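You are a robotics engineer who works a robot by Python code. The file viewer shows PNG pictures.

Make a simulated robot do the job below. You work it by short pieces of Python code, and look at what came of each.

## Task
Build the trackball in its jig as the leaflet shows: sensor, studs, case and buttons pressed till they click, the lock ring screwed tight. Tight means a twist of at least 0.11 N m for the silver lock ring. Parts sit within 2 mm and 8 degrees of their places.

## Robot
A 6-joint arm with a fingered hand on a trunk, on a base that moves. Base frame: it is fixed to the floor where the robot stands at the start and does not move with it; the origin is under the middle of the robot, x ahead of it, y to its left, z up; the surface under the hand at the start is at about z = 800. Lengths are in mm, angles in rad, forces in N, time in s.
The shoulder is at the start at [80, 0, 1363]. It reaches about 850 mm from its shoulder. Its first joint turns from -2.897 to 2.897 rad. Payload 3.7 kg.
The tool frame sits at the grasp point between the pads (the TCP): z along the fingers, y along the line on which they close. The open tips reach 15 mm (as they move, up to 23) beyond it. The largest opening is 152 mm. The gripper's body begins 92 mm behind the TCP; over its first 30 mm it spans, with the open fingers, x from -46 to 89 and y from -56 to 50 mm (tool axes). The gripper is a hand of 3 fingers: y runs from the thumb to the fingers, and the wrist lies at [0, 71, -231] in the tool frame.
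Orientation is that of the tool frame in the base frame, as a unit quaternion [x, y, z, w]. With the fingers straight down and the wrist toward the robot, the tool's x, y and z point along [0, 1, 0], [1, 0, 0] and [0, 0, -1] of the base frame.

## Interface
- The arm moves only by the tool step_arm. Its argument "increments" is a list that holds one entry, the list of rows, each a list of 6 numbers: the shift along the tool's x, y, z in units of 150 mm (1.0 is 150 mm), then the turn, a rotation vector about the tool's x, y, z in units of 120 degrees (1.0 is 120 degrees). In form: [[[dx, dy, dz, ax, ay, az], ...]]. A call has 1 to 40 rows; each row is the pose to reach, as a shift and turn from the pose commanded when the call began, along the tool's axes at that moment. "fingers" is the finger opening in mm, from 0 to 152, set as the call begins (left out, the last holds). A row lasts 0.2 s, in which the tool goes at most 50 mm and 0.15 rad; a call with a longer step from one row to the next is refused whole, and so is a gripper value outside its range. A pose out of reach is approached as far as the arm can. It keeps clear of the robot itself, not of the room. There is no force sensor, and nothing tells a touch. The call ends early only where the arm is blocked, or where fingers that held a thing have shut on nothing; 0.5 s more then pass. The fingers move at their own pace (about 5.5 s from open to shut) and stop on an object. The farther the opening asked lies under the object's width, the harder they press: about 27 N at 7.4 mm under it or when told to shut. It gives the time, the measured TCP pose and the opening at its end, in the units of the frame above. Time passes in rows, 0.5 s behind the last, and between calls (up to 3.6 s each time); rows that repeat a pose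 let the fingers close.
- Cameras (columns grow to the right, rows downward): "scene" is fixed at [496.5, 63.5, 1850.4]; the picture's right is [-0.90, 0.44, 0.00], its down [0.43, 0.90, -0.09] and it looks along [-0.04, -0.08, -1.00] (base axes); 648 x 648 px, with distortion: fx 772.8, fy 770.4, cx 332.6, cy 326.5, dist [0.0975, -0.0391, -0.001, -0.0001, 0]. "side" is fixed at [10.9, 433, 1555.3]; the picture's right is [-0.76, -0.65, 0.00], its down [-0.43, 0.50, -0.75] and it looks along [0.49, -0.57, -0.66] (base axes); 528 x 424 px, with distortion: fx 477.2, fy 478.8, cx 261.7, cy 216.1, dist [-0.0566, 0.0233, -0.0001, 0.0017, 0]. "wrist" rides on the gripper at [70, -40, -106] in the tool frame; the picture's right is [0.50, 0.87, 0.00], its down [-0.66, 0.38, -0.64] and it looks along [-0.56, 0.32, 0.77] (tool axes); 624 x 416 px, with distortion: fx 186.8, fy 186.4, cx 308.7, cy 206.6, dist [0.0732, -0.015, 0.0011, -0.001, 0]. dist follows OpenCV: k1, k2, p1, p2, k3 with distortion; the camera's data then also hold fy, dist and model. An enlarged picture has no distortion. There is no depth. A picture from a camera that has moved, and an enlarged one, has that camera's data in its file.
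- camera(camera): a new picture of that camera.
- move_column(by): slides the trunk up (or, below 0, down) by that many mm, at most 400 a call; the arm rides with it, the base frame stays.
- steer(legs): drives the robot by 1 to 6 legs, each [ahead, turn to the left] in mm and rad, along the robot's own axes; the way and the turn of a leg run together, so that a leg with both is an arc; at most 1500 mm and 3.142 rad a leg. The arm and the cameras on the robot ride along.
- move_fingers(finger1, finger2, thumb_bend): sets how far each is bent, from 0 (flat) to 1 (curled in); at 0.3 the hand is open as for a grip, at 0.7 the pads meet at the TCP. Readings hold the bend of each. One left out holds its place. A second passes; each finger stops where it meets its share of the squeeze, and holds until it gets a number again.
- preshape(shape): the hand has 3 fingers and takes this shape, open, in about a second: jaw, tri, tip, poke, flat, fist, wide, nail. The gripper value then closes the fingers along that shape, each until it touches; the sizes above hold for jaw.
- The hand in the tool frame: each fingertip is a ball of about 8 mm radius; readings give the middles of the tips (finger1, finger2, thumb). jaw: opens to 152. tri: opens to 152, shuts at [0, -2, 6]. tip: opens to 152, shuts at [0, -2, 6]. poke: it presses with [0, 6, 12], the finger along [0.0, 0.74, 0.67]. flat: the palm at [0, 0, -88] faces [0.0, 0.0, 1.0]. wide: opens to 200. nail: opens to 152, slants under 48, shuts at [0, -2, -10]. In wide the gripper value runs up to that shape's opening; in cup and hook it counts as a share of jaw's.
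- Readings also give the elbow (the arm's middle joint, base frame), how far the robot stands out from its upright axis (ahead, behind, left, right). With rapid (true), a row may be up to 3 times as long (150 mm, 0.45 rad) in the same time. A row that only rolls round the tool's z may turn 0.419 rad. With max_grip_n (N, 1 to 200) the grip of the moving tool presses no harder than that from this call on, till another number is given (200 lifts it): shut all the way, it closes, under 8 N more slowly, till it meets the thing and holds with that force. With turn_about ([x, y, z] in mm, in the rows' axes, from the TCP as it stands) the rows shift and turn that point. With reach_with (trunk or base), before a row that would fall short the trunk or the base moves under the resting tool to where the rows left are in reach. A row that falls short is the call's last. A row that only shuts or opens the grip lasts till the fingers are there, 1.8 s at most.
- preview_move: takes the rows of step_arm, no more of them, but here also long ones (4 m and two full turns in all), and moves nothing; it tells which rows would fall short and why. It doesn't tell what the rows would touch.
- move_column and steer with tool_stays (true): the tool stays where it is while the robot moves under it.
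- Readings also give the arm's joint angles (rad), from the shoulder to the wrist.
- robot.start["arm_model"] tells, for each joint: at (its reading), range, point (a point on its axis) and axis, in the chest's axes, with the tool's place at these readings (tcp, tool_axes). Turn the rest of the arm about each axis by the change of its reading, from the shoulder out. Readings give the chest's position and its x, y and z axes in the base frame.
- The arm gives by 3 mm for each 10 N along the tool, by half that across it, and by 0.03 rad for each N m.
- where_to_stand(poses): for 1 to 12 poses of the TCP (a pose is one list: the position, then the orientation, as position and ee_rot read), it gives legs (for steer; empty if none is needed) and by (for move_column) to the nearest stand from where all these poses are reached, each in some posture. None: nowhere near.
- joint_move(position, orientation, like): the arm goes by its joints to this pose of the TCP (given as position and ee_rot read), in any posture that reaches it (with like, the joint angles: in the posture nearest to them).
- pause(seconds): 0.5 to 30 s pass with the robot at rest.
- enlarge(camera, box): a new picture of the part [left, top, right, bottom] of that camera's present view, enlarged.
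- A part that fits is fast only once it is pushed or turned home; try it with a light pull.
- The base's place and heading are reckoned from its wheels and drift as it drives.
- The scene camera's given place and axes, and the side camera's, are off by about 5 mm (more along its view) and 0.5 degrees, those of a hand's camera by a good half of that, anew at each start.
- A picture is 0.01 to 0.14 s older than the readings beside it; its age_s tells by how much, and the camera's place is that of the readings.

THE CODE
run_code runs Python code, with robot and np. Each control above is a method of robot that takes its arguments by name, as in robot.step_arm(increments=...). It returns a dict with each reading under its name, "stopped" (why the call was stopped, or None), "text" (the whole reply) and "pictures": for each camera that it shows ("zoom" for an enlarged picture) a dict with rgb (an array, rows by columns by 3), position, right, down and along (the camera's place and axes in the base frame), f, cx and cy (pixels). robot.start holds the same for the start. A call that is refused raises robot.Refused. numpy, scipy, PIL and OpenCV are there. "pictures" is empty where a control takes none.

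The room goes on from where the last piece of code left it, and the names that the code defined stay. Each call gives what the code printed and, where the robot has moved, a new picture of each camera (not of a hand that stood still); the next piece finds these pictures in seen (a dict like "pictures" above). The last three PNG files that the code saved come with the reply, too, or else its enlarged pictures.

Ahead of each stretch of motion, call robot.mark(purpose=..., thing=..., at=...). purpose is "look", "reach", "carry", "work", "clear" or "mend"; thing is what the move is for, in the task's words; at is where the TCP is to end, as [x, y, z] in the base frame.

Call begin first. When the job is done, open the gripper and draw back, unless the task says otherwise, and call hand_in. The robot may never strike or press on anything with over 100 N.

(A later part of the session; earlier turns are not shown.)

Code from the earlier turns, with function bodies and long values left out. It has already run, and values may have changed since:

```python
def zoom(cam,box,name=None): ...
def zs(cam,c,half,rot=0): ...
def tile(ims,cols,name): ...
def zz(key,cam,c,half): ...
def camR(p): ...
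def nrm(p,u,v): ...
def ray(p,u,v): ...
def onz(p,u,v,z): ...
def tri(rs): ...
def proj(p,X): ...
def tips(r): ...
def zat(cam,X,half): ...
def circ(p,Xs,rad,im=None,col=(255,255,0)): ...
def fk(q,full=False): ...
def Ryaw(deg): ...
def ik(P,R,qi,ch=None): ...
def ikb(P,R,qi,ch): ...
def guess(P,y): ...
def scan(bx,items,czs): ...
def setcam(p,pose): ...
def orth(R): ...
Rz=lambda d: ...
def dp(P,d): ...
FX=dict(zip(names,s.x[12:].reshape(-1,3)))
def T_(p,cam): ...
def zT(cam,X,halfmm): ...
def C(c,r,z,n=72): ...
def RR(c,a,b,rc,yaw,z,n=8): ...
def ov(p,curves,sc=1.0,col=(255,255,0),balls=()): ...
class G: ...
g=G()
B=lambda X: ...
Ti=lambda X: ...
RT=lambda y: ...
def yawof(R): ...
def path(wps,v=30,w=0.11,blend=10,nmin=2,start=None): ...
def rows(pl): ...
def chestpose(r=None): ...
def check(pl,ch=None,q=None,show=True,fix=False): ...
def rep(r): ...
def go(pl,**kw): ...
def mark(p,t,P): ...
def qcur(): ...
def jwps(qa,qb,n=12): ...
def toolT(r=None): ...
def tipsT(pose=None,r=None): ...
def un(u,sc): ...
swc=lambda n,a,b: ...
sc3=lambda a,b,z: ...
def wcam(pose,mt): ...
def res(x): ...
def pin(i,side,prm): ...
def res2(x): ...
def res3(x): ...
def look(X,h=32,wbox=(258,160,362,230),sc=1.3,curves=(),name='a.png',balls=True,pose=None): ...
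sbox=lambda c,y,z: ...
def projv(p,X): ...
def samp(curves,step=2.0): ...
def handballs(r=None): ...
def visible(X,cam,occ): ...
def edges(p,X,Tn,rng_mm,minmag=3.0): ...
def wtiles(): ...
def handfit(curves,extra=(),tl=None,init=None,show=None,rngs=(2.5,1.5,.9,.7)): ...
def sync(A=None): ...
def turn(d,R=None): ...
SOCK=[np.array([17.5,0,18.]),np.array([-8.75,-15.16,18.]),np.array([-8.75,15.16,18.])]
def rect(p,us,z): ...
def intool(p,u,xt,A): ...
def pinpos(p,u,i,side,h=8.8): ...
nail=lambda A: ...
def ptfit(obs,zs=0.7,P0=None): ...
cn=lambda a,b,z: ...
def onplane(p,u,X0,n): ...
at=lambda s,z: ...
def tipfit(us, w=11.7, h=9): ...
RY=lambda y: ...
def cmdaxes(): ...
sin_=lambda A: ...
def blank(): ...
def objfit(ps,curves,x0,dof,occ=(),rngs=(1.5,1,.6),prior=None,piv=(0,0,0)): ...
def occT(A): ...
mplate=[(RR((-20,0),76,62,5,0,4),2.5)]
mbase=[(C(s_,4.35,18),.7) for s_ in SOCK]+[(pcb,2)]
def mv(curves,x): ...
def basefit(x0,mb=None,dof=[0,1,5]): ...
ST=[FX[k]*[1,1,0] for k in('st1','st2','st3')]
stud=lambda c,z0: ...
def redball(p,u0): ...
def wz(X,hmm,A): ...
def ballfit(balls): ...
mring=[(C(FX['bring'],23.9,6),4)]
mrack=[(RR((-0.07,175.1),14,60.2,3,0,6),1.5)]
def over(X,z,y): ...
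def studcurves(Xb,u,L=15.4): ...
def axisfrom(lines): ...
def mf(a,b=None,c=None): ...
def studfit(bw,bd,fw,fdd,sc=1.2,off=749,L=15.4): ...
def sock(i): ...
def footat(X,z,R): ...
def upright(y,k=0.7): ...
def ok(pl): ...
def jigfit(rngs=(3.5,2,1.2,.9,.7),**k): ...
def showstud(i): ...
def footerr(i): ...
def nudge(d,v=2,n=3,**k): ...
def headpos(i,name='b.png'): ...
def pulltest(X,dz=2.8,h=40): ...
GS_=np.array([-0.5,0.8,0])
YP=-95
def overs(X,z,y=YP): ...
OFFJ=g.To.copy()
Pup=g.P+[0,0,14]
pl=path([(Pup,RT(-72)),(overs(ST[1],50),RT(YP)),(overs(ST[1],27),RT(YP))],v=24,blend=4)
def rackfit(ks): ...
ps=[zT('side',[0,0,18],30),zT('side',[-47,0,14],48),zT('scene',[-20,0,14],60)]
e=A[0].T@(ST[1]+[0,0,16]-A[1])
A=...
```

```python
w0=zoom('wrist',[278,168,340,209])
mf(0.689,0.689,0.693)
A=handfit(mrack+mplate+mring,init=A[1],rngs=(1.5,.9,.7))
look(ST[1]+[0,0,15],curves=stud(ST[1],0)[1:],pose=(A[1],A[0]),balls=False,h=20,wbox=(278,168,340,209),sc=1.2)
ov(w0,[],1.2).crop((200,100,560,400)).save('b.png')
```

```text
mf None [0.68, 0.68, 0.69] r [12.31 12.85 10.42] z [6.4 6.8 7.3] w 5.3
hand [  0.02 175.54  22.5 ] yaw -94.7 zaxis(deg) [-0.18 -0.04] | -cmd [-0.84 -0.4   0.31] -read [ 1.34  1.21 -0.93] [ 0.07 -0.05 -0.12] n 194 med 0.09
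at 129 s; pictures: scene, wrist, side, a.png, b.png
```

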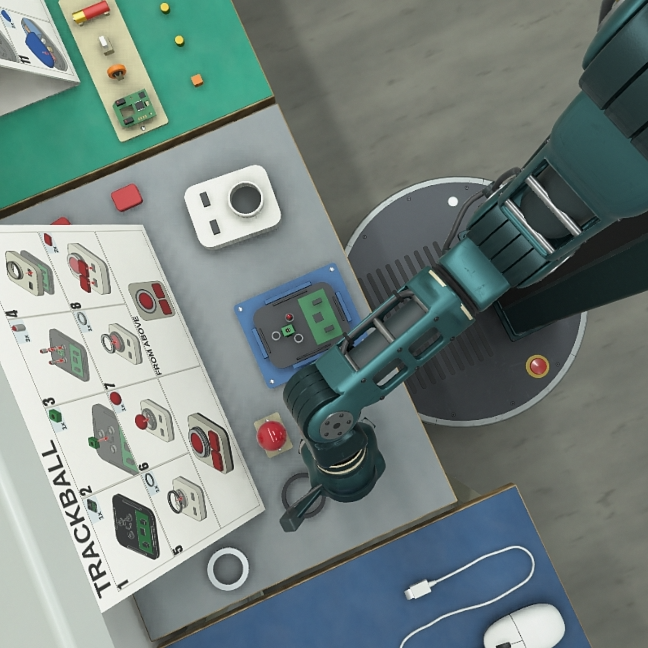

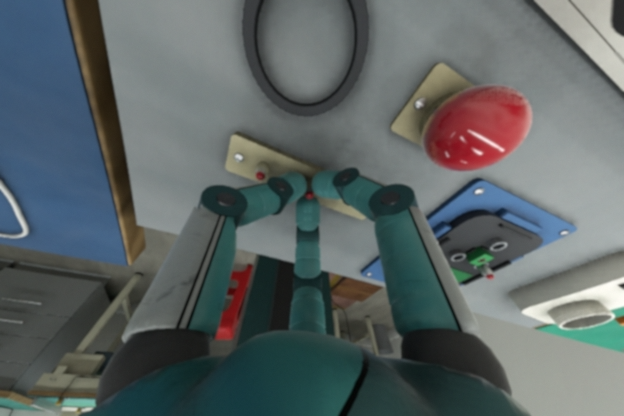

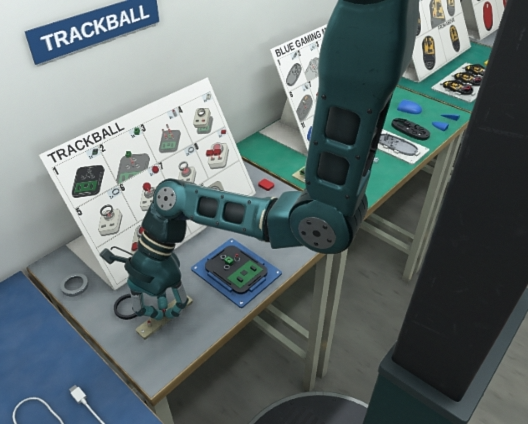

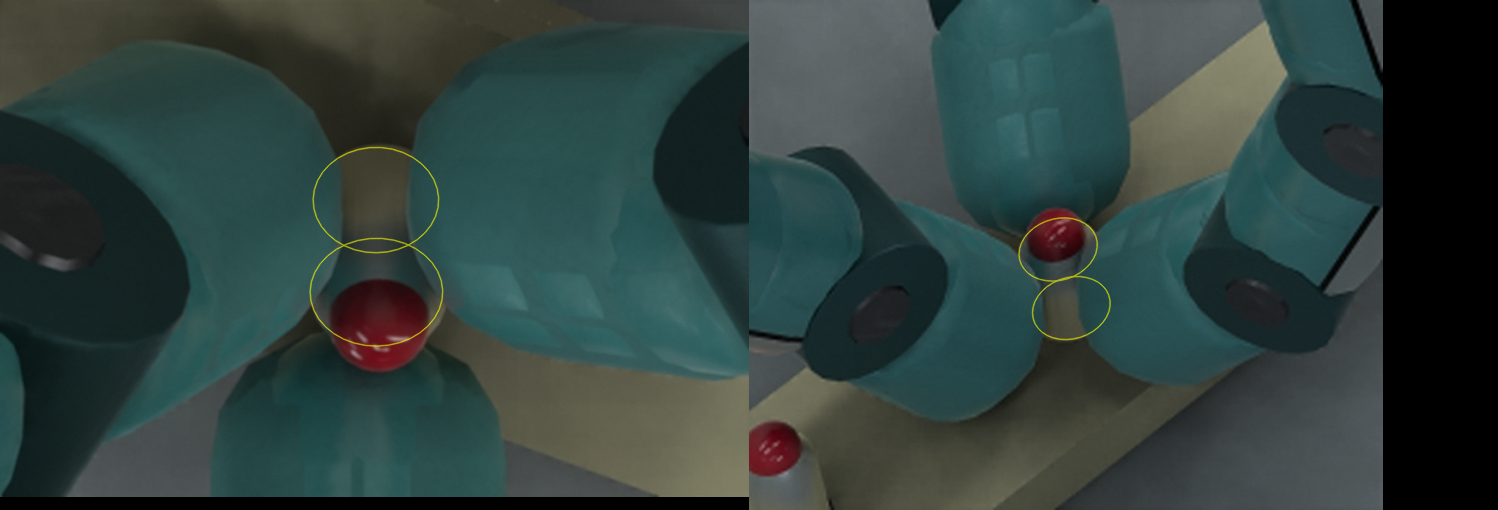

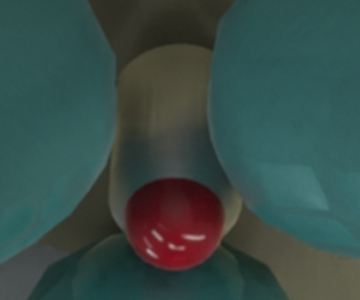

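```python
def ballpx():
    w=zoom('wrist',[278,168,340,209]);return redball(w,np.array([315,270]))
def takestud(k,i):
    A=g.A;g.SF=A[0].T@(ST[k]+[0,0,2.0]-A[1]);g.SB=A[0].T@(ST[k]+[0,0,18.4]-A[1]);print(g.SF,g.SB)
    u0=ballpx();sync();Rn=RT(-61)
    mark('carry','stud',footat(sock(i),12.4,Rn)[0])
    go(path([(g.P+[0,0,22],g.R)],v=8))
    u1=ballpx();print(u0,u1);assert np.linalg.norm(u1-u0)<12
    g.d1=zT('side',Ti(g.P)-[0,0,10],20)
    P1=g.P.copy();g.To=OFFJ.copy()
    pl=path([(P1+[0,-8,14],g.R),footat(sock(i)+[0,12,0],36,RT(-75)),footat(sock(i),29,RT(-63)),footat(sock(i),20.3,Rn)],v=20,blend=3)
    go(ok(pl));jigfit();showstud(i);print(ballpx())
takestud(1,0)
```

```text
[ 0.01  0.42 20.5 ] [-0.04  0.44  4.1 ]
t 130.1 stopped None | T pos [ -1.07 174.17  45.14] yaw -94.78 | meas-cmd [-1.14 -1.33  0.64] [-0.1   0.24  0.22] 
   w 5.3 [0.68, 0.68, 0.69] [[10.8, 5.9, 6.4], [-11.2, 6.3, 6.8], [0.6, -10.4, 7.3]] q [-0.25, -0.079, 0.0, 1.597, 0.668, -1.299, 1.827] chest [167.6, -0.2, 1467.7]
[315.89 270.51] [316.82 269.93]
t 133.1 stopped None | T pos [16.26 -0.57 40.61] yaw -61.08 | meas-cmd [-1.38 -1.17 -0.19] [ 0.    0.   -0.08] 
   w 5.3 [0.68, 0.68, 0.69] [[10.8, 5.9, 6.4], [-11.2, 6.3, 6.8], [1.2, -10.3, 6.8]] q [0.318, 0.105, 0.0, 1.372, 0.511, -1.962, 0.86] chest [167.6, -0.3, 1467.7]
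hand [17.78  0.58 39.99] yaw -60.8 zaxis(deg) [-0.06  0.03] | -cmd [ 0.19 -0.06 -0.81] -read [ 1.53  1.16 -0.63] [0.03 0.06 0.08] n 184 med 0.06
foot-socket [ 0.17 -0.05  1.49] ball-socket [ 0.15 -0.1  17.89]
[317.31 269.7 ]
at 133 s; pictures: scene, wrist, side, a.png
```

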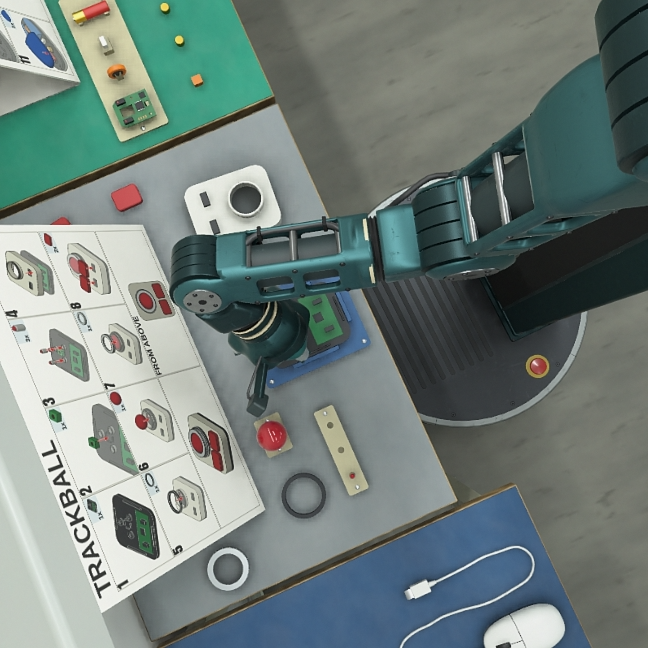

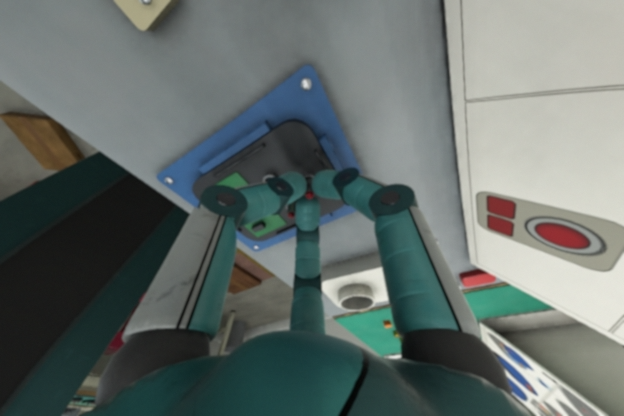

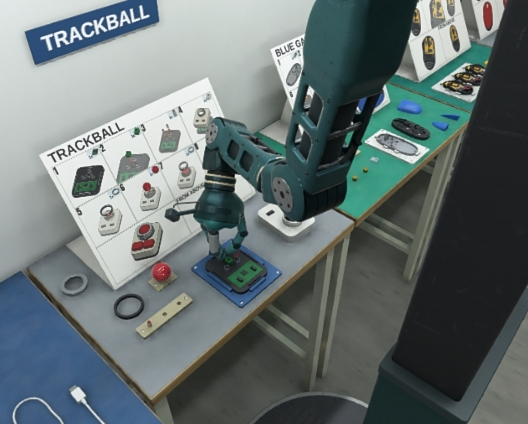

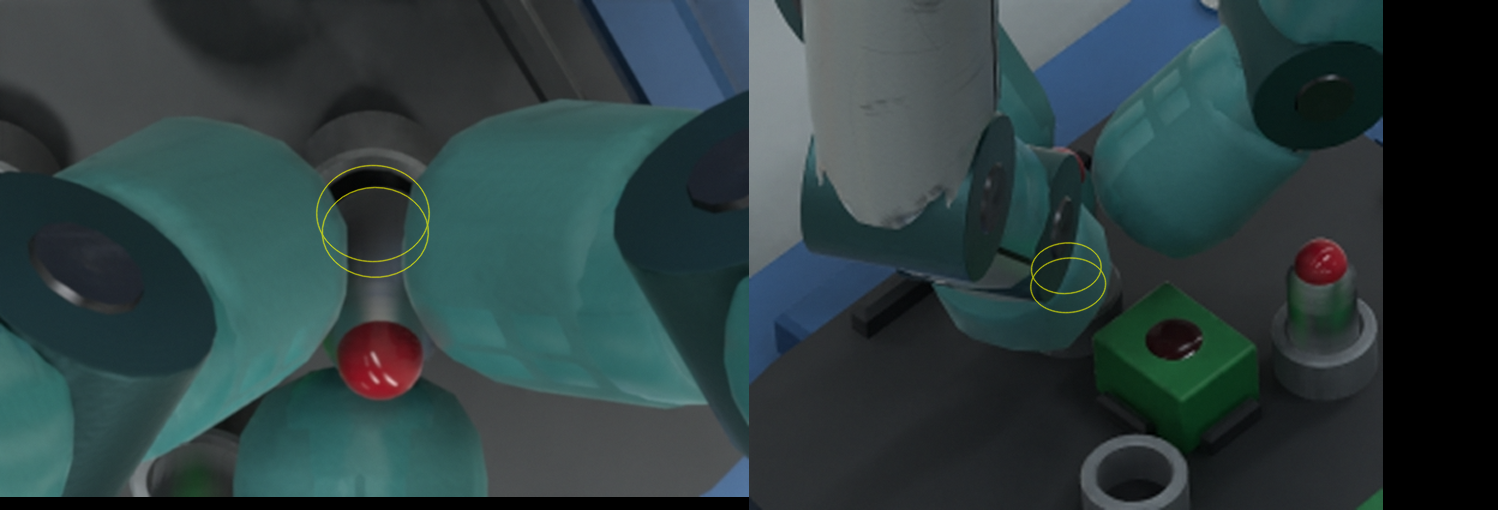

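```python
sync();nudge([-0.25,0.1,-5.5],v=2);A=jigfit();showstud(0);print(ballpx())
```

```text
t 134.3 stopped None | T pos [17.29 -1.61 35.1 ] yaw -61.19 | meas-cmd [-0.33 -2.28  0.61] [-0.08 -0.14 -0.19] 
   w 5.3 [0.68, 0.68, 0.69] [[10.8, 5.9, 6.4], [-11.2, 6.3, 6.8], [1.2, -10.3, 6.8]] q [0.321, 0.108, 0.0, 1.349, 0.506, -1.946, 0.848] chest [167.5, -0.3, 1467.7]
hand [17.69 -0.44 35.34] yaw -60.89 zaxis(deg) [-0.03 -0.04] | -cmd [ 0.15 -1.12  0.85] -read [0.4  1.17 0.24] [0.04 0.17 0.1 ] n 188 med 0.06
foot-socket [ 0.08 -1.1  -3.16] ball-socket [ 0.05 -1.13 13.24]
[321.09 268.86]
at 134 s; pictures: scene, wrist, side, a.png
```

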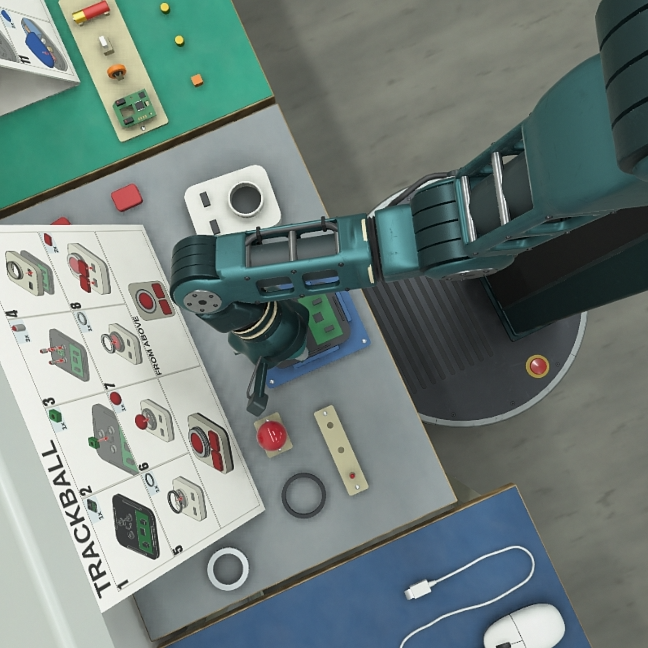

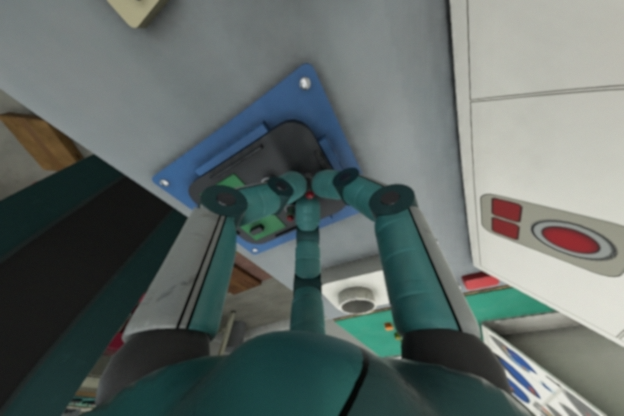

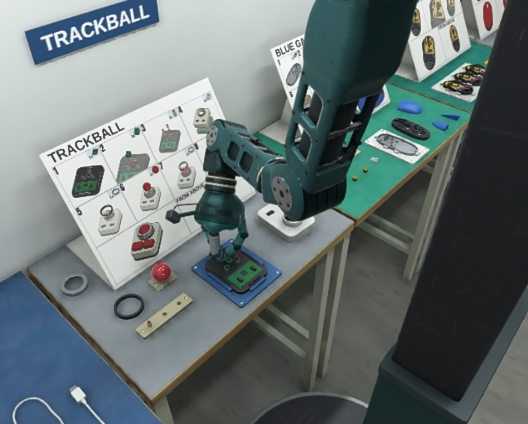

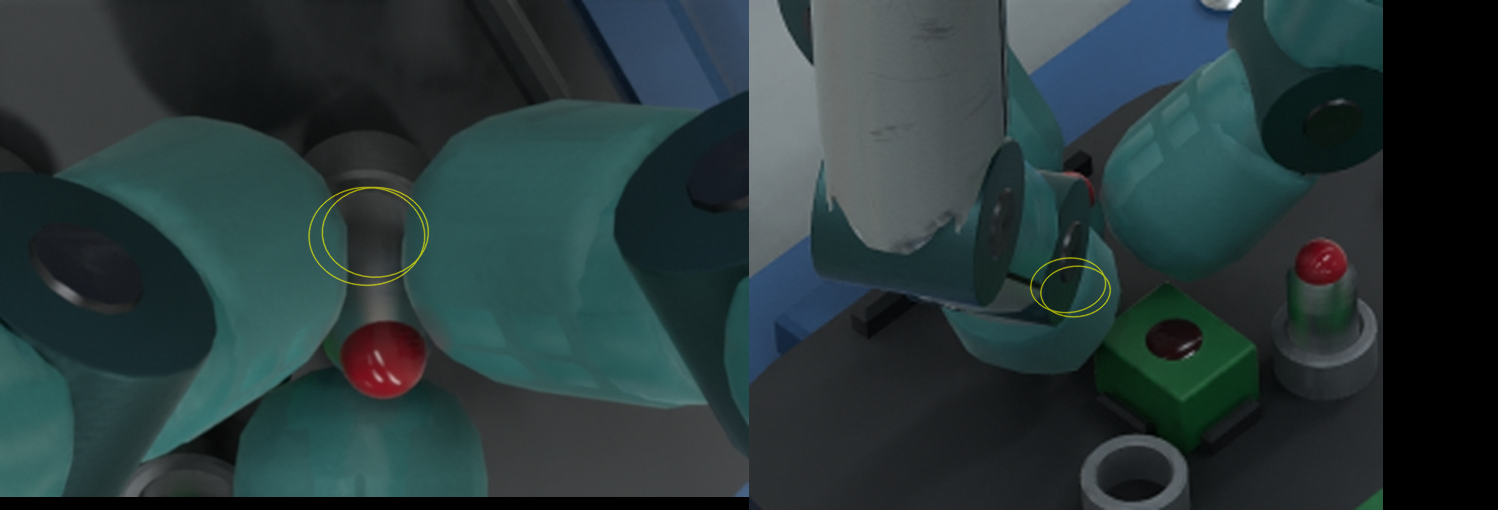

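```python
nudge([-0.1,0.7,-0.5],n=2)
mark('work','stud',over(sock(0),42,-64))
t0=(over(sock(0),47,-64),RT(-64))
r=go(ok([(g.P,g.R)]+path([t0],v=6)),fingers=15,max_grip_n=20)
A=jigfit();headpos(0)
```

```text
t 135.1 stopped None | T pos [15.95 -0.75 33.9 ] yaw -61.19 | meas-cmd [-1.56 -2.08 -0.09] [-0.08 -0.14 -0.19] 
   w 5.2 [0.68, 0.68, 0.69] [[10.8, 5.9, 6.4], [-11.2, 6.3, 6.8], [1.2, -10.3, 6.8]] q [0.318, 0.106, 0.0, 1.346, 0.506, -1.939, 0.848] chest [167.7, -0.4, 1467.7]
t 136.6 stopped None | T pos [17.21  0.39 46.1 ] yaw -64.0 | meas-cmd [-1.04  0.46 -0.9 ] [-0.11 -0.02  0.  ] 
   w 14.2 [0.66, 0.66, 0.67] [[14.2, 7.9, 5.6], [-14.0, 8.0, 5.7], [-0.4, -14.7, 6.8]] q [0.326, 0.093, 0.0, 1.412, 0.536, -1.965, 0.918] chest [167.6, -0.3, 1467.7]
hand [18.35  0.37 46.52] yaw -63.62 zaxis(deg) [-0.21 -0.07] | -cmd [ 0.08  0.4  -0.48] -read [ 1.13 -0.02  0.42] [0.04 0.24 0.18] n 201 med 0.07
head z (wrist) 30.311891402251067 off 0.7605903708182506
at 137 s; pictures: scene, wrist, side, b.png
```

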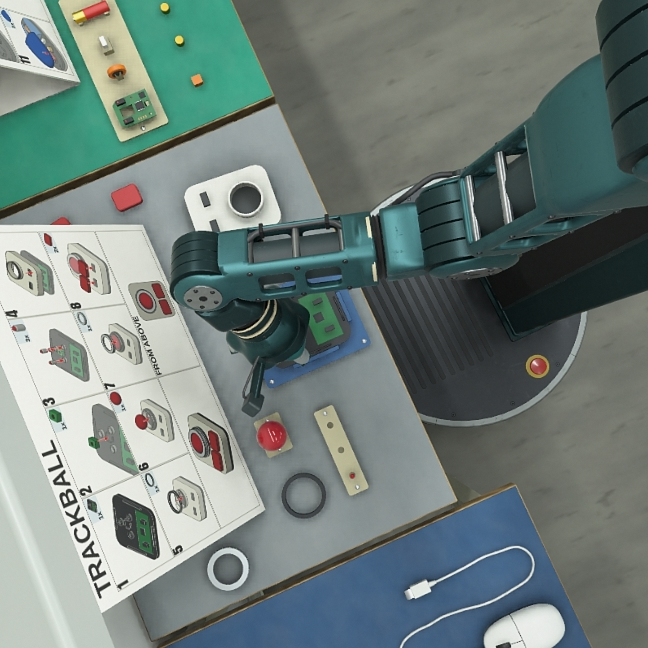

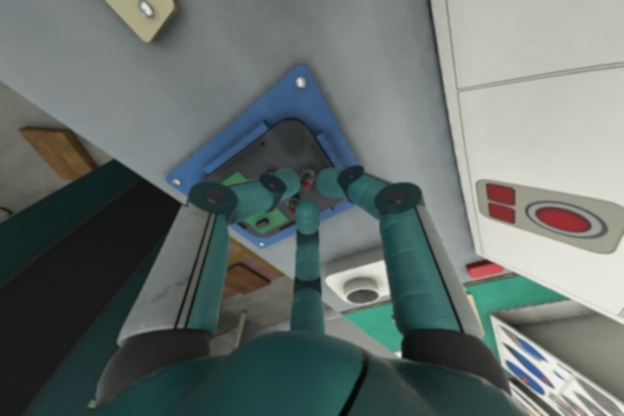

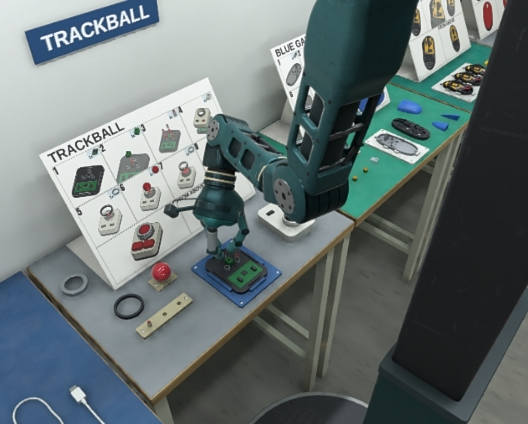

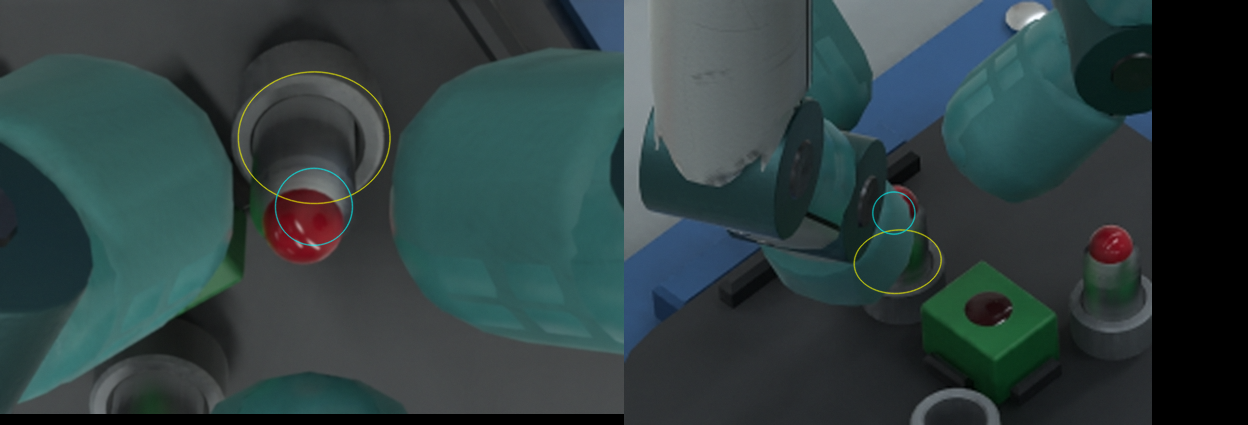

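```python
def press_stud(i,y):
    g.bx=basefit(g.bx,[mbase[3]]+[(C(s_,6,18),1) for s_ in SOCK],dof=[0,1])
    g.To=g.To-0.7*g.TR@(g.A[1]-Ti(g.P))
    t0=(over(sock(i),47,y),RT(y))
    r=go([t0]*2+path([(over(sock(i),33.0,y),RT(y))],v=2.5,start=t0),fingers=0,max_grip_n=200)
    jigfit(init=Ti(g.P)+[0,0,8],rngs=(3,2,1.2,.9,.7))
    go(path([t0],v=6))
press_stud(0,-64)
mark('reach','stud',overs(ST[2],22))
Pup=g.P+[0,5,6];g.To=OFFJ+g.TR@np.array([0.2,-0.4,0])
pl=path([(Pup,RT(-70)),(overs(ST[2],48),RT(YP)),(overs(ST[2],27),RT(YP))],v=26,blend=4)
r=go(ok(pl),fingers=17)
A=rackfit(('st3',));sync()
r=go(path([(overs(ST[2]-[0.6,0.2,0],22.1),g.R)],v=3),max_grip_n=8)
A=rackfit(('st3',));e=A[0].T@(ST[2]+[0,0,16]-A[1]);print('stud in tool',e)
def heads(idx):
    ims=[]
    for i in idx:
        X=sock(i)+[0,0,10.8];a=zT('scene',X,14);b=zT('side',X,14)
        Y,e=tri([ray(p,*redball(p,proj(p,X)[0])) for p in(a,b)]);print('head',i,Y-sock(i)+[0,0,18],np.round(e,2))
    tile([ov(zT(c,[0,0,22],32),[],balls=[(sock(i)+[0,0,10.8],2.9) for i in idx]) for c in('scene','side')],2,'a.png')
mb2=[mbase[3],mbase[2]]
g.bx=objfit([zT('side',[0,0,18],30),zT('side',[-47,0,14],48),zT('scene',[-20,0,14],60),zT('scene',[0,0,18],30)],mb2,g.bx,[0,1,5])
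heads([0,1])
```

```text
fit [-0.43  0.44  0.    0.    0.    0.09] n [109, 193, 72] med 0.15
t 139.3 stopped None | T pos [17.07  0.56 38.26] yaw -64.0 | meas-cmd [-0.44  0.42  5.26] [-0.06 -0.25  0.  ] 
   w 0.0 [0.71, 0.71, 0.7] [[5.0, 2.7, 5.6], [-6.1, 3.1, 5.7], [0.0, -5.3, 6.5]] q [0.33, 0.101, 0.0, 1.374, 0.531, -1.937, 0.895] chest [165.1, -0.7, 1467.8]
hand [18.85 -0.67 39.93] yaw -63.79 zaxis(deg) [ 0.11 -0.1 ] | -cmd [ 1.33 -0.83  6.93] -read [ 1.78 -1.23  1.67] [-0.04  0.14  0.01] n 169 med 0.07
t 140.6 stopped None | T pos [16.95 -1.64 47.26] yaw -64.13 | meas-cmd [-0.64 -1.78  0.26] [-0.11 -0.02 -0.13] 
   w 0.0 [0.7, 0.7, 0.7] [[5.3, 3.6, 6.0], [-5.1, 4.0, 5.8], [-0.3, -6.8, 6.8]] q [0.328, 0.093, 0.0, 1.417, 0.538, -1.969, 0.92] chest [168.3, -0.8, 1468.0]
t 143.4 stopped None | T pos [ -1.48 210.73  26.91] yaw -95.01 | meas-cmd [-2.06 -1.14 -0.09] [ 0.11 -0.01 -0.01] 
   w 16.9 [0.66, 0.65, 0.65] [[14.5, 8.2, 5.7], [-14.6, 9.3, 5.4], [0.0, -17.2, 6.5]] q [-0.372, -0.031, 0.0, 1.48, 0.667, -1.168, 1.878] chest [168.4, -0.9, 1468.0]
hand [ -0.12 212.16  26.25] -cmd [-0.65  0.22 -0.75] res [ 0.05  0.21 -0.05 -0.22]
hand [ -0.36 212.08  26.34] yaw -94.5 zaxis(deg) [-0.05  0.11] | -cmd [-0.89  0.14 -0.66] -read [ 1.12  1.36 -0.57] [-0.    0.06  0.31] n 174 med 0.06
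t 144.1 stopped None | T pos [ -1.62 212.19  22.96] yaw -95.01 | meas-cmd [-1.54  0.51  0.86] [ 0.23 -0.01 -0.01] 
   w 16.9 [0.66, 0.65, 0.65] [[14.5, 8.2, 5.7], [-14.6, 9.3, 5.4], [0.0, -17.2, 6.5]] q [-0.37, -0.024, 0.0, 1.457, 0.674, -1.155, 1.866] chest [168.3, -0.8, 1468.0]
hand [  1.25 212.24  22.42] -cmd [1.31 0.49 0.32] res [ 0.02  0.19 -0.02 -0.19]
hand [  1.02 212.2   22.54] yaw -94.54 zaxis(deg) [-0.05  0.15] | -cmd [1.08 0.45 0.44] -read [ 2.64  0.   -0.42] [-0.08  0.05  0.27] n 164 med 0.07
stud in tool [-0.96  1.1   6.54]
fit [ 0.35 -0.38  0.    0.    0.    0.12] n [61, 144, 144, 53] med 0.12
head 0 [-0.08 -0.09 28.86] [0.03 0.03]
head 1 [-0.14 -0.07 28.83] [0.04 0.04]
at 144 s; pictures: scene, wrist, side, a.png
```

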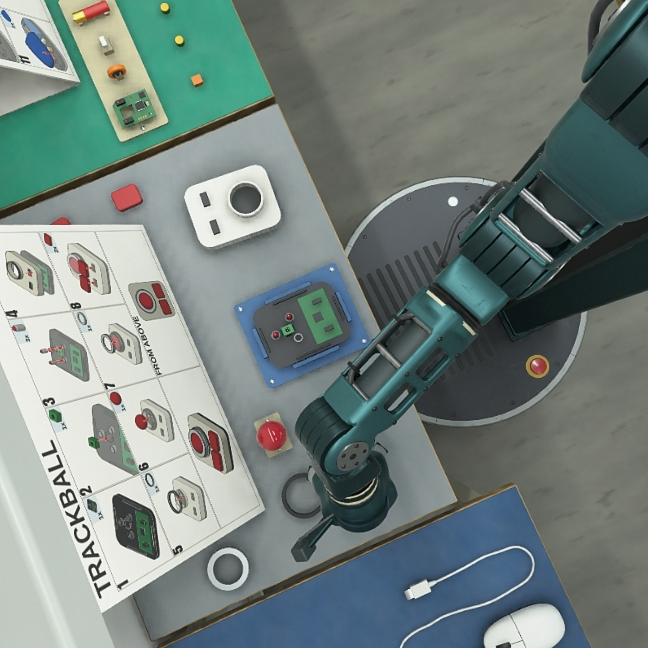

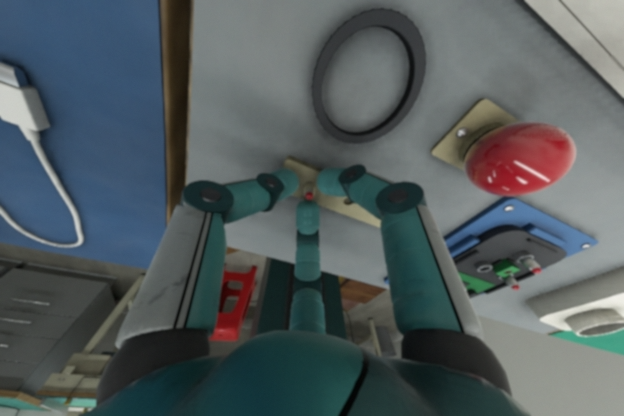

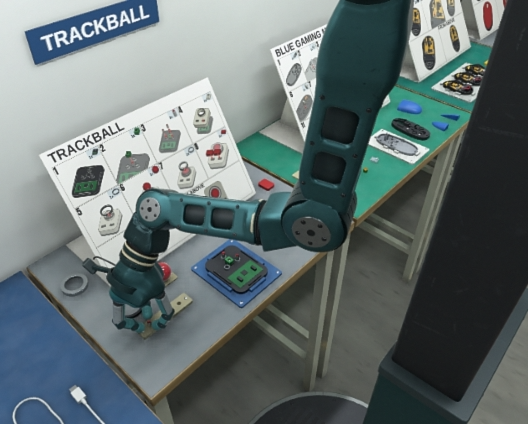

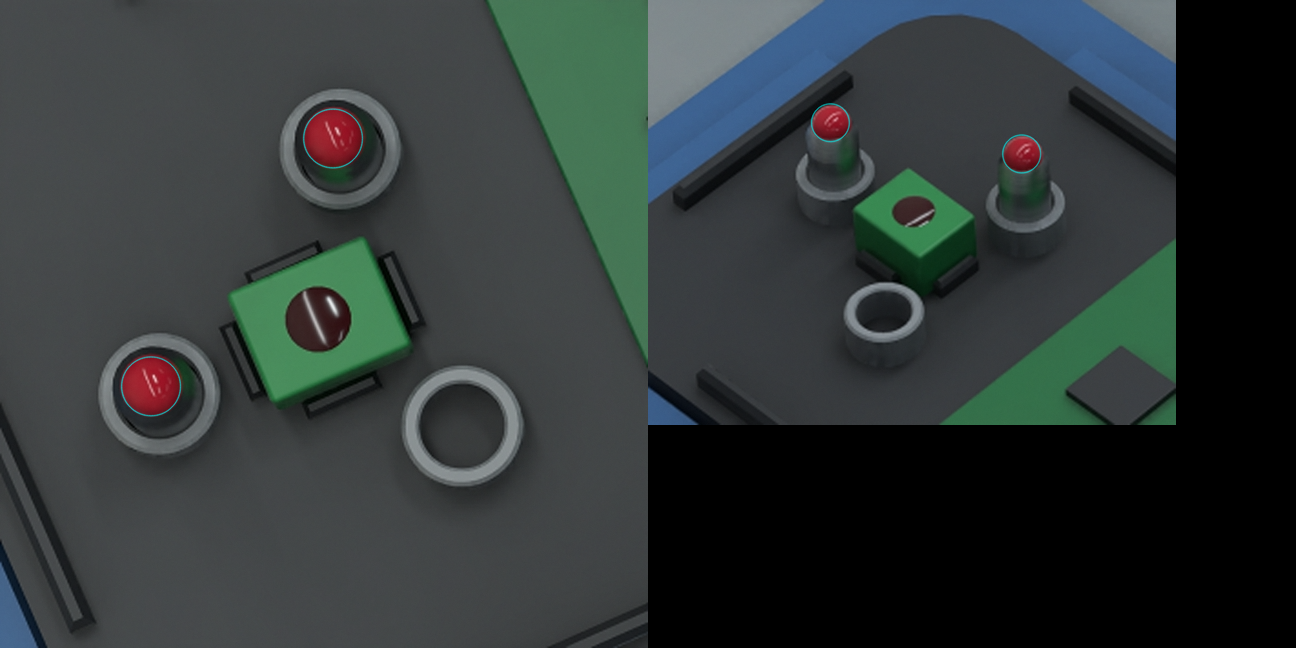

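```python
sync();nudge([-0.45,-0.3,-0.2],n=2)
A=rackfit(('st3',));e=A[0].T@(ST[2]+[0,0,16]-A[1]);print('stud in tool',e)
if np.linalg.norm((e-[-0.1,0.55,0])[:2])<1.1:
    mf(0.688,0.688,0.693)
    A=handfit(mrack+mplate+mring,init=A[1],rngs=(1.5,.9,.7))
look(ST[2]+[0,0,15],curves=stud(ST[2],0)[1:],pose=(A[1],A[0]),balls=False,h=20,wbox=(278,168,340,209),sc=1.2)
```

```text
t 144.7 stopped None | T pos [ -0.81 211.84  22.9 ] yaw -95.01 | meas-cmd [-1.38 -0.01  0.56] [ 0.22 -0.13 -0.01] 
   w 16.9 [0.66, 0.65, 0.65] [[14.5, 8.2, 5.7], [-14.6, 9.3, 5.4], [0.0, -17.2, 6.5]] q [-0.367, -0.026, 0.0, 1.456, 0.674, -1.154, 1.861] chest [168.2, -0.8, 1468.0]
hand [  0.89 211.59  21.53] -cmd [ 0.32 -0.31 -0.8 ] res [ 0.05  0.21 -0.05 -0.22]
hand [  0.98 211.51  22.28] yaw -94.58 zaxis(deg) [0.13 0.32] | -cmd [ 0.41 -0.39 -0.06] -read [ 1.79 -0.33 -0.62] [ 0.09 -0.01  0.23] n 160 med 0.08
stud in tool [-0.99  0.43  6.27]
mf None [0.68, 0.68, 0.69] r [11.68 12.08 10.01] z [5.8 6.8 5.6] w 4.9
hand [  0.94 211.43  22.3 ] yaw -94.57 zaxis(deg) [0.1 0.3] | -cmd [ 0.37 -0.47 -0.03] -read [ 1.74 -0.31 -0.59] [0.08 0.01 0.24] n 160 med 0.09
at 146 s; pictures: scene, wrist, side, a.png
```

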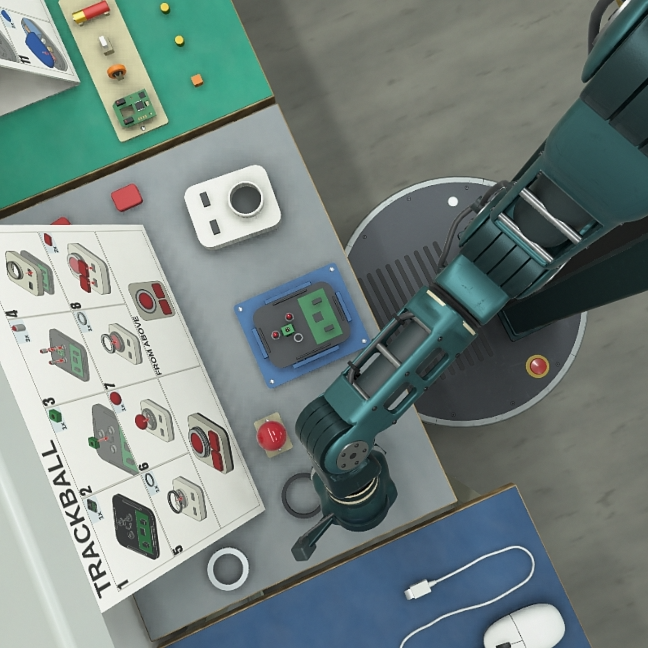

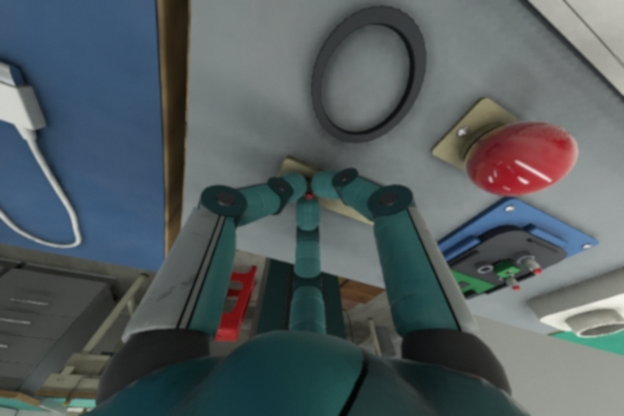

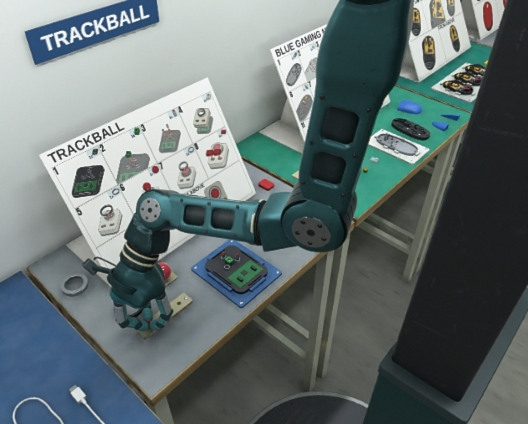

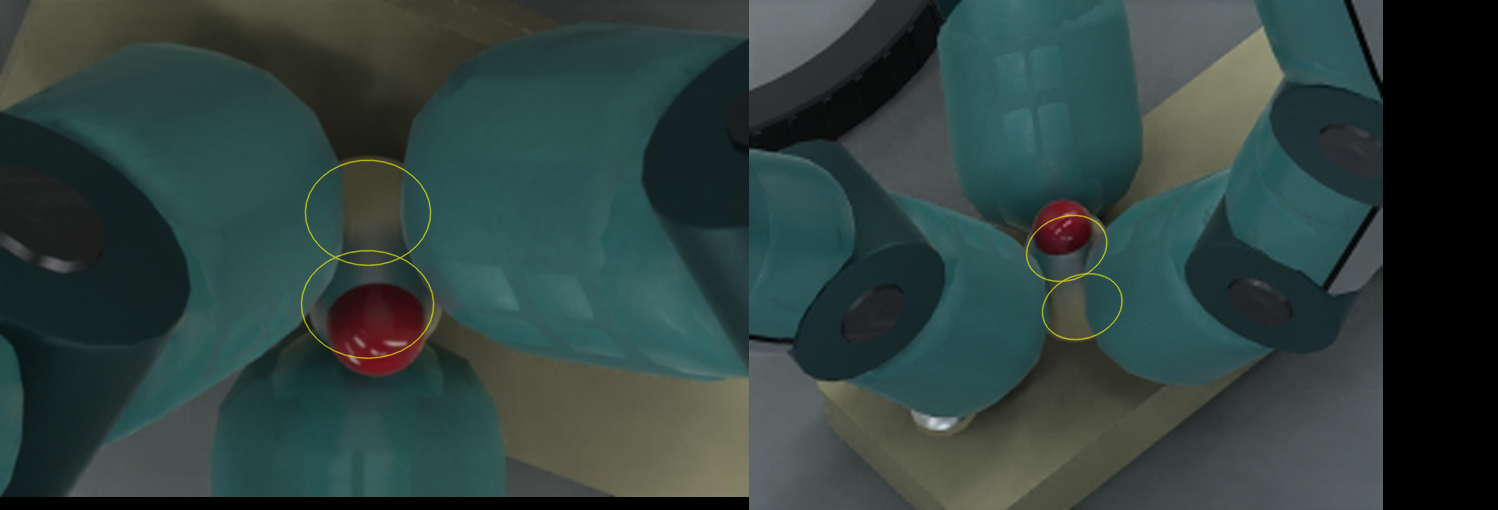

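```python
def takestud(k,i,y=-63):
    A=g.A;g.SF=A[0].T@(ST[k]+[0,0,2.0]-A[1]);g.SB=np.array([-0.3,0.35,3.9]);print(g.SF,g.SB)
    u0=ballpx();sync();Rn=RT(y)
    mark('carry','stud',footat(sock(i),12.4,Rn)[0])
    go(path([(g.P+[0,0,18],g.R)],v=8))
    u1=ballpx();print(u0,u1);assert np.linalg.norm(u1-u0)<12
    P1=g.P.copy();g.To=OFFJ.copy()
    pl=path([(P1+[0,-12,10],g.R),footat(sock(i)+[0,22,0],33,RT(-72)),footat(sock(i),27,RT(y-1)),footat(sock(i),20.3,Rn)],v=22,blend=3)
    go(ok(pl));jigfit();showstud(i);print(ballpx())
takestud(2,2)
```

```text
[-0.98  0.43 20.3 ] [-0.3   0.35  3.9 ]
t 146.8 stopped None | T pos [  0.19 210.69  40.76] yaw -95.01 | meas-cmd [-0.78 -0.71  0.46] [ 0.11 -0.12 -0.01] 
   w 4.2 [0.68, 0.68, 0.7] [[10.1, 5.9, 6.8], [-10.6, 5.8, 6.8], [0.1, -9.9, 7.7]] q [-0.367, -0.04, 0.0, 1.541, 0.656, -1.211, 1.909] chest [168.2, -0.8, 1468.0]
[313.75 274.06] [312.51 275.98]
t 149.7 stopped None | T pos [-9.92 14.68 41.41] yaw -62.83 | meas-cmd [-2.2  -0.83  0.81] [-0.05  0.22  0.17] 
   w 5.4 [0.68, 0.68, 0.69] [[10.9, 5.9, 6.3], [-10.8, 6.3, 6.3], [0.3, -11.2, 6.3]] q [0.298, 0.012, 0.0, 1.487, 0.538, -1.96, 0.923] chest [168.3, -0.8, 1468.0]
hand [-7.87 15.51 41.32] yaw -62.59 zaxis(deg) [-0.25 -0.08] | -cmd [-0.12 -0.08  0.72] -read [ 2.05  0.83 -0.1 ] [-0.02  0.03  0.04] n 169 med 0.04
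foot-socket [-0.21 -0.11  3.02] ball-socket [ 0.43  0.29 19.42]
[316.74 273.91]
at 150 s; pictures: scene, wrist, side, a.png
```

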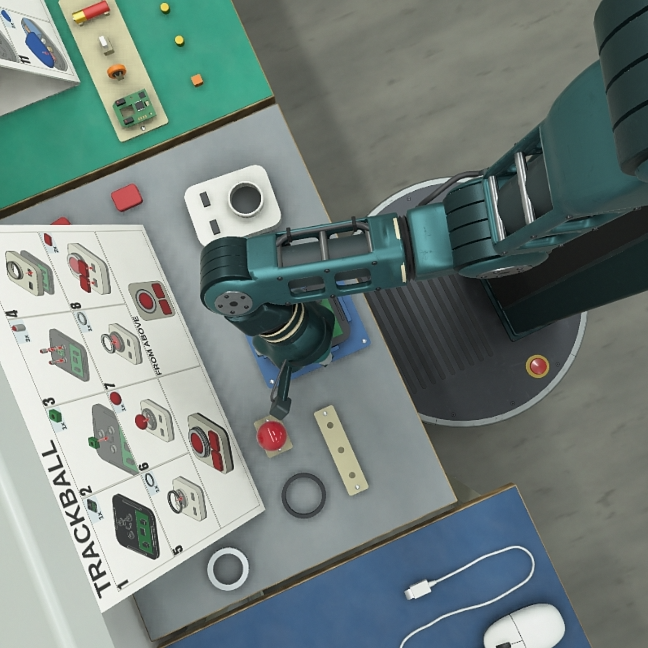

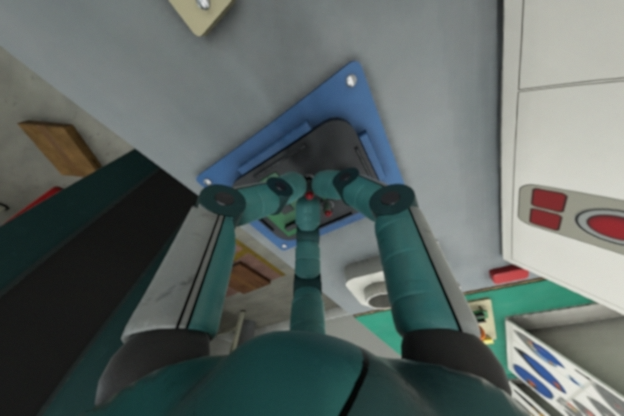

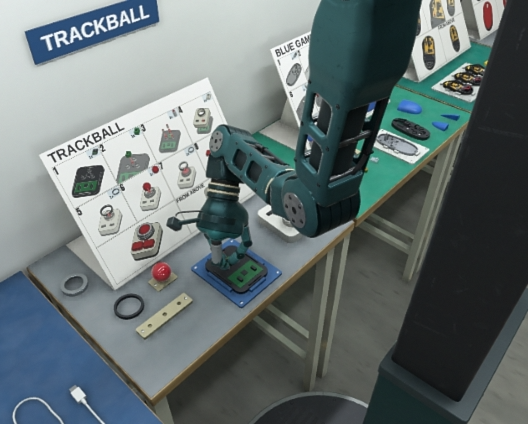

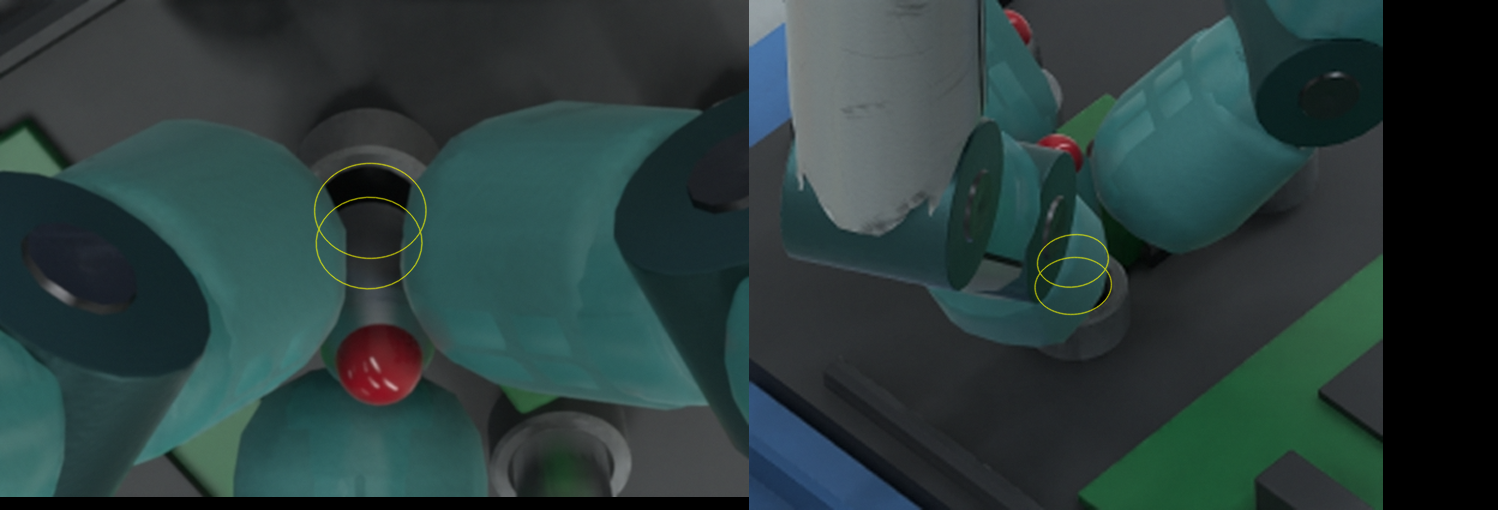

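```python
g.SF=g.SF-0.45*np.array([.866,-.5,0])+0.2*np.array([.5,.866,0])
e=footerr(2);sync();nudge(np.r_[-0.7*e[:2]+[0,0.3],0.7-e[2]]);A=jigfit();e=footerr(2);print(e)
if np.linalg.norm(e[:2])<0.6:
    sync();nudge(np.r_[-0.6*e[:2]+[-0.1,0.15],-4.1-e[2]]);A=jigfit()
showstud(2);print(ballpx())
```

```text
t 150.6 stopped None | T pos [-9.4  16.32 37.63] yaw -62.83 | meas-cmd [-1.72  0.16 -1.36] [-0.16  0.2   0.17] 
   w 5.4 [0.68, 0.68, 0.69] [[10.9, 5.9, 6.3], [-10.8, 6.3, 6.3], [0.3, -11.2, 6.3]] q [0.291, 0.014, 0.0, 1.475, 0.538, -1.944, 0.925] chest [168.2, -0.9, 1468.0]
hand [-7.4  17.27 38.08] yaw -62.69 zaxis(deg) [-0.29 -0.22] | -cmd [ 0.28  1.04 -0.91] -read [2.01 0.95 0.45] [-0.05  0.1  -0.06] n 182 med 0.05
[ 0.18  1.11 -0.21]
foot-socket [ 0.18  1.11 -0.21] ball-socket [ 0.91  2.04 16.19]
[316.73 273.94]
at 151 s; pictures: scene, wrist, side, a.png
```

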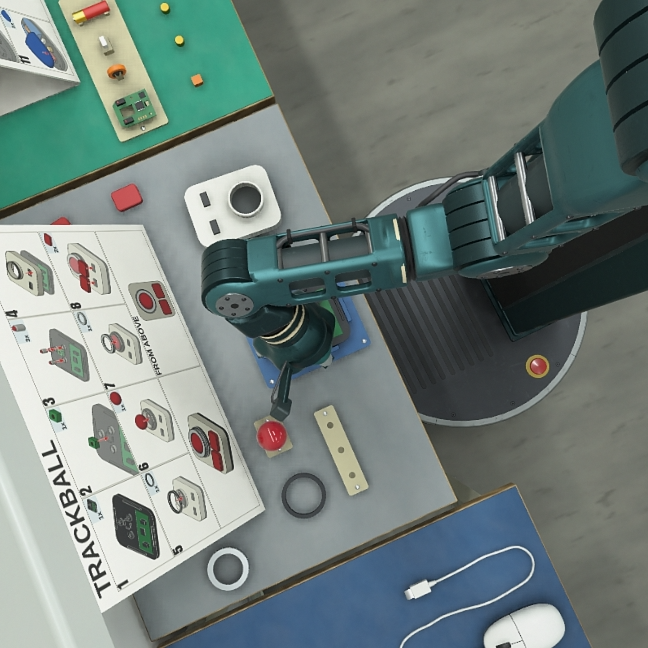

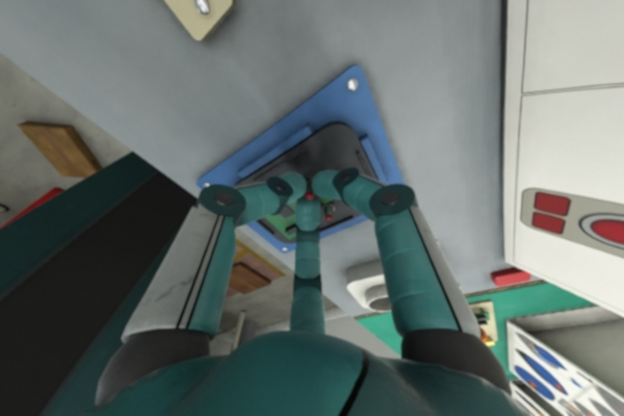

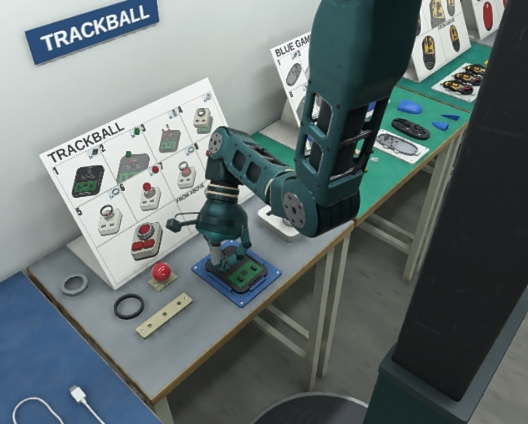

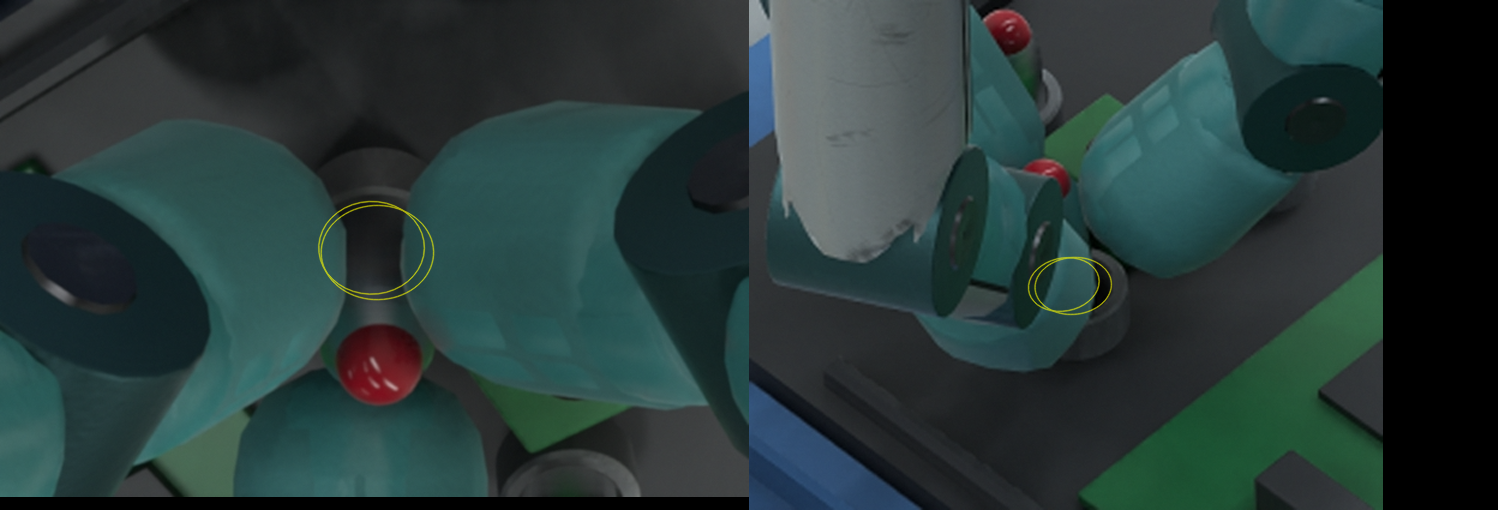

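```python
for it in range(2):
    e=footerr(2);sync();nudge(np.r_[-0.7*e[:2],0.0],n=2);A=jigfit();e=footerr(2);print(e)
    if np.linalg.norm(e[:2])<0.6:
        sync();nudge(np.r_[-0.6*e[:2]+[-0.5,-0.5],-4.1-e[2]]);A=jigfit();break
showstud(2);print(ballpx())
```

```text
t 151.2 stopped None | T pos [-8.47 15.89 38.02] yaw -62.83 | meas-cmd [-0.97 -0.57 -0.06] [-0.05  0.22  0.17] 
   w 5.4 [0.68, 0.68, 0.69] [[10.9, 5.9, 6.3], [-10.8, 6.3, 6.3], [0.3, -11.2, 6.3]] q [0.295, 0.014, 0.0, 1.473, 0.536, -1.946, 0.922] chest [168.3, -0.9, 1468.0]
hand [-7.57 16.49 38.  ] yaw -62.65 zaxis(deg) [-0.28 -0.11] | -cmd [-0.05 -0.   -0.09] -read [ 0.9   0.6  -0.02] [-0.05  0.06 -0.02] n 179 med 0.04
[ 0.01  0.37 -0.3 ]
t 152.5 stopped None | T pos [-9.71 15.64 34.64] yaw -62.83 | meas-cmd [-1.63 -0.06  0.44] [-0.05  0.22  0.17] 
   w 5.4 [0.68, 0.68, 0.69] [[10.9, 5.9, 6.3], [-10.8, 6.3, 6.3], [0.3, -11.2, 6.3]] q [0.298, 0.019, 0.0, 1.452, 0.531, -1.936, 0.908] chest [168.2, -0.9, 1468.0]
hand [-7.43 15.59 34.18] yaw -62.66 zaxis(deg) [-0.27 -0.12] | -cmd [ 0.65 -0.18 -0.01] -read [ 2.28 -0.06 -0.46] [-0.06  0.05 -0.03] n 183 med 0.05
foot-socket [ 0.15 -0.53 -4.11] ball-socket [ 0.87  0.37 12.28]
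[319.98 291.74]
at 153 s; pictures: scene, wrist, side, a.png
```

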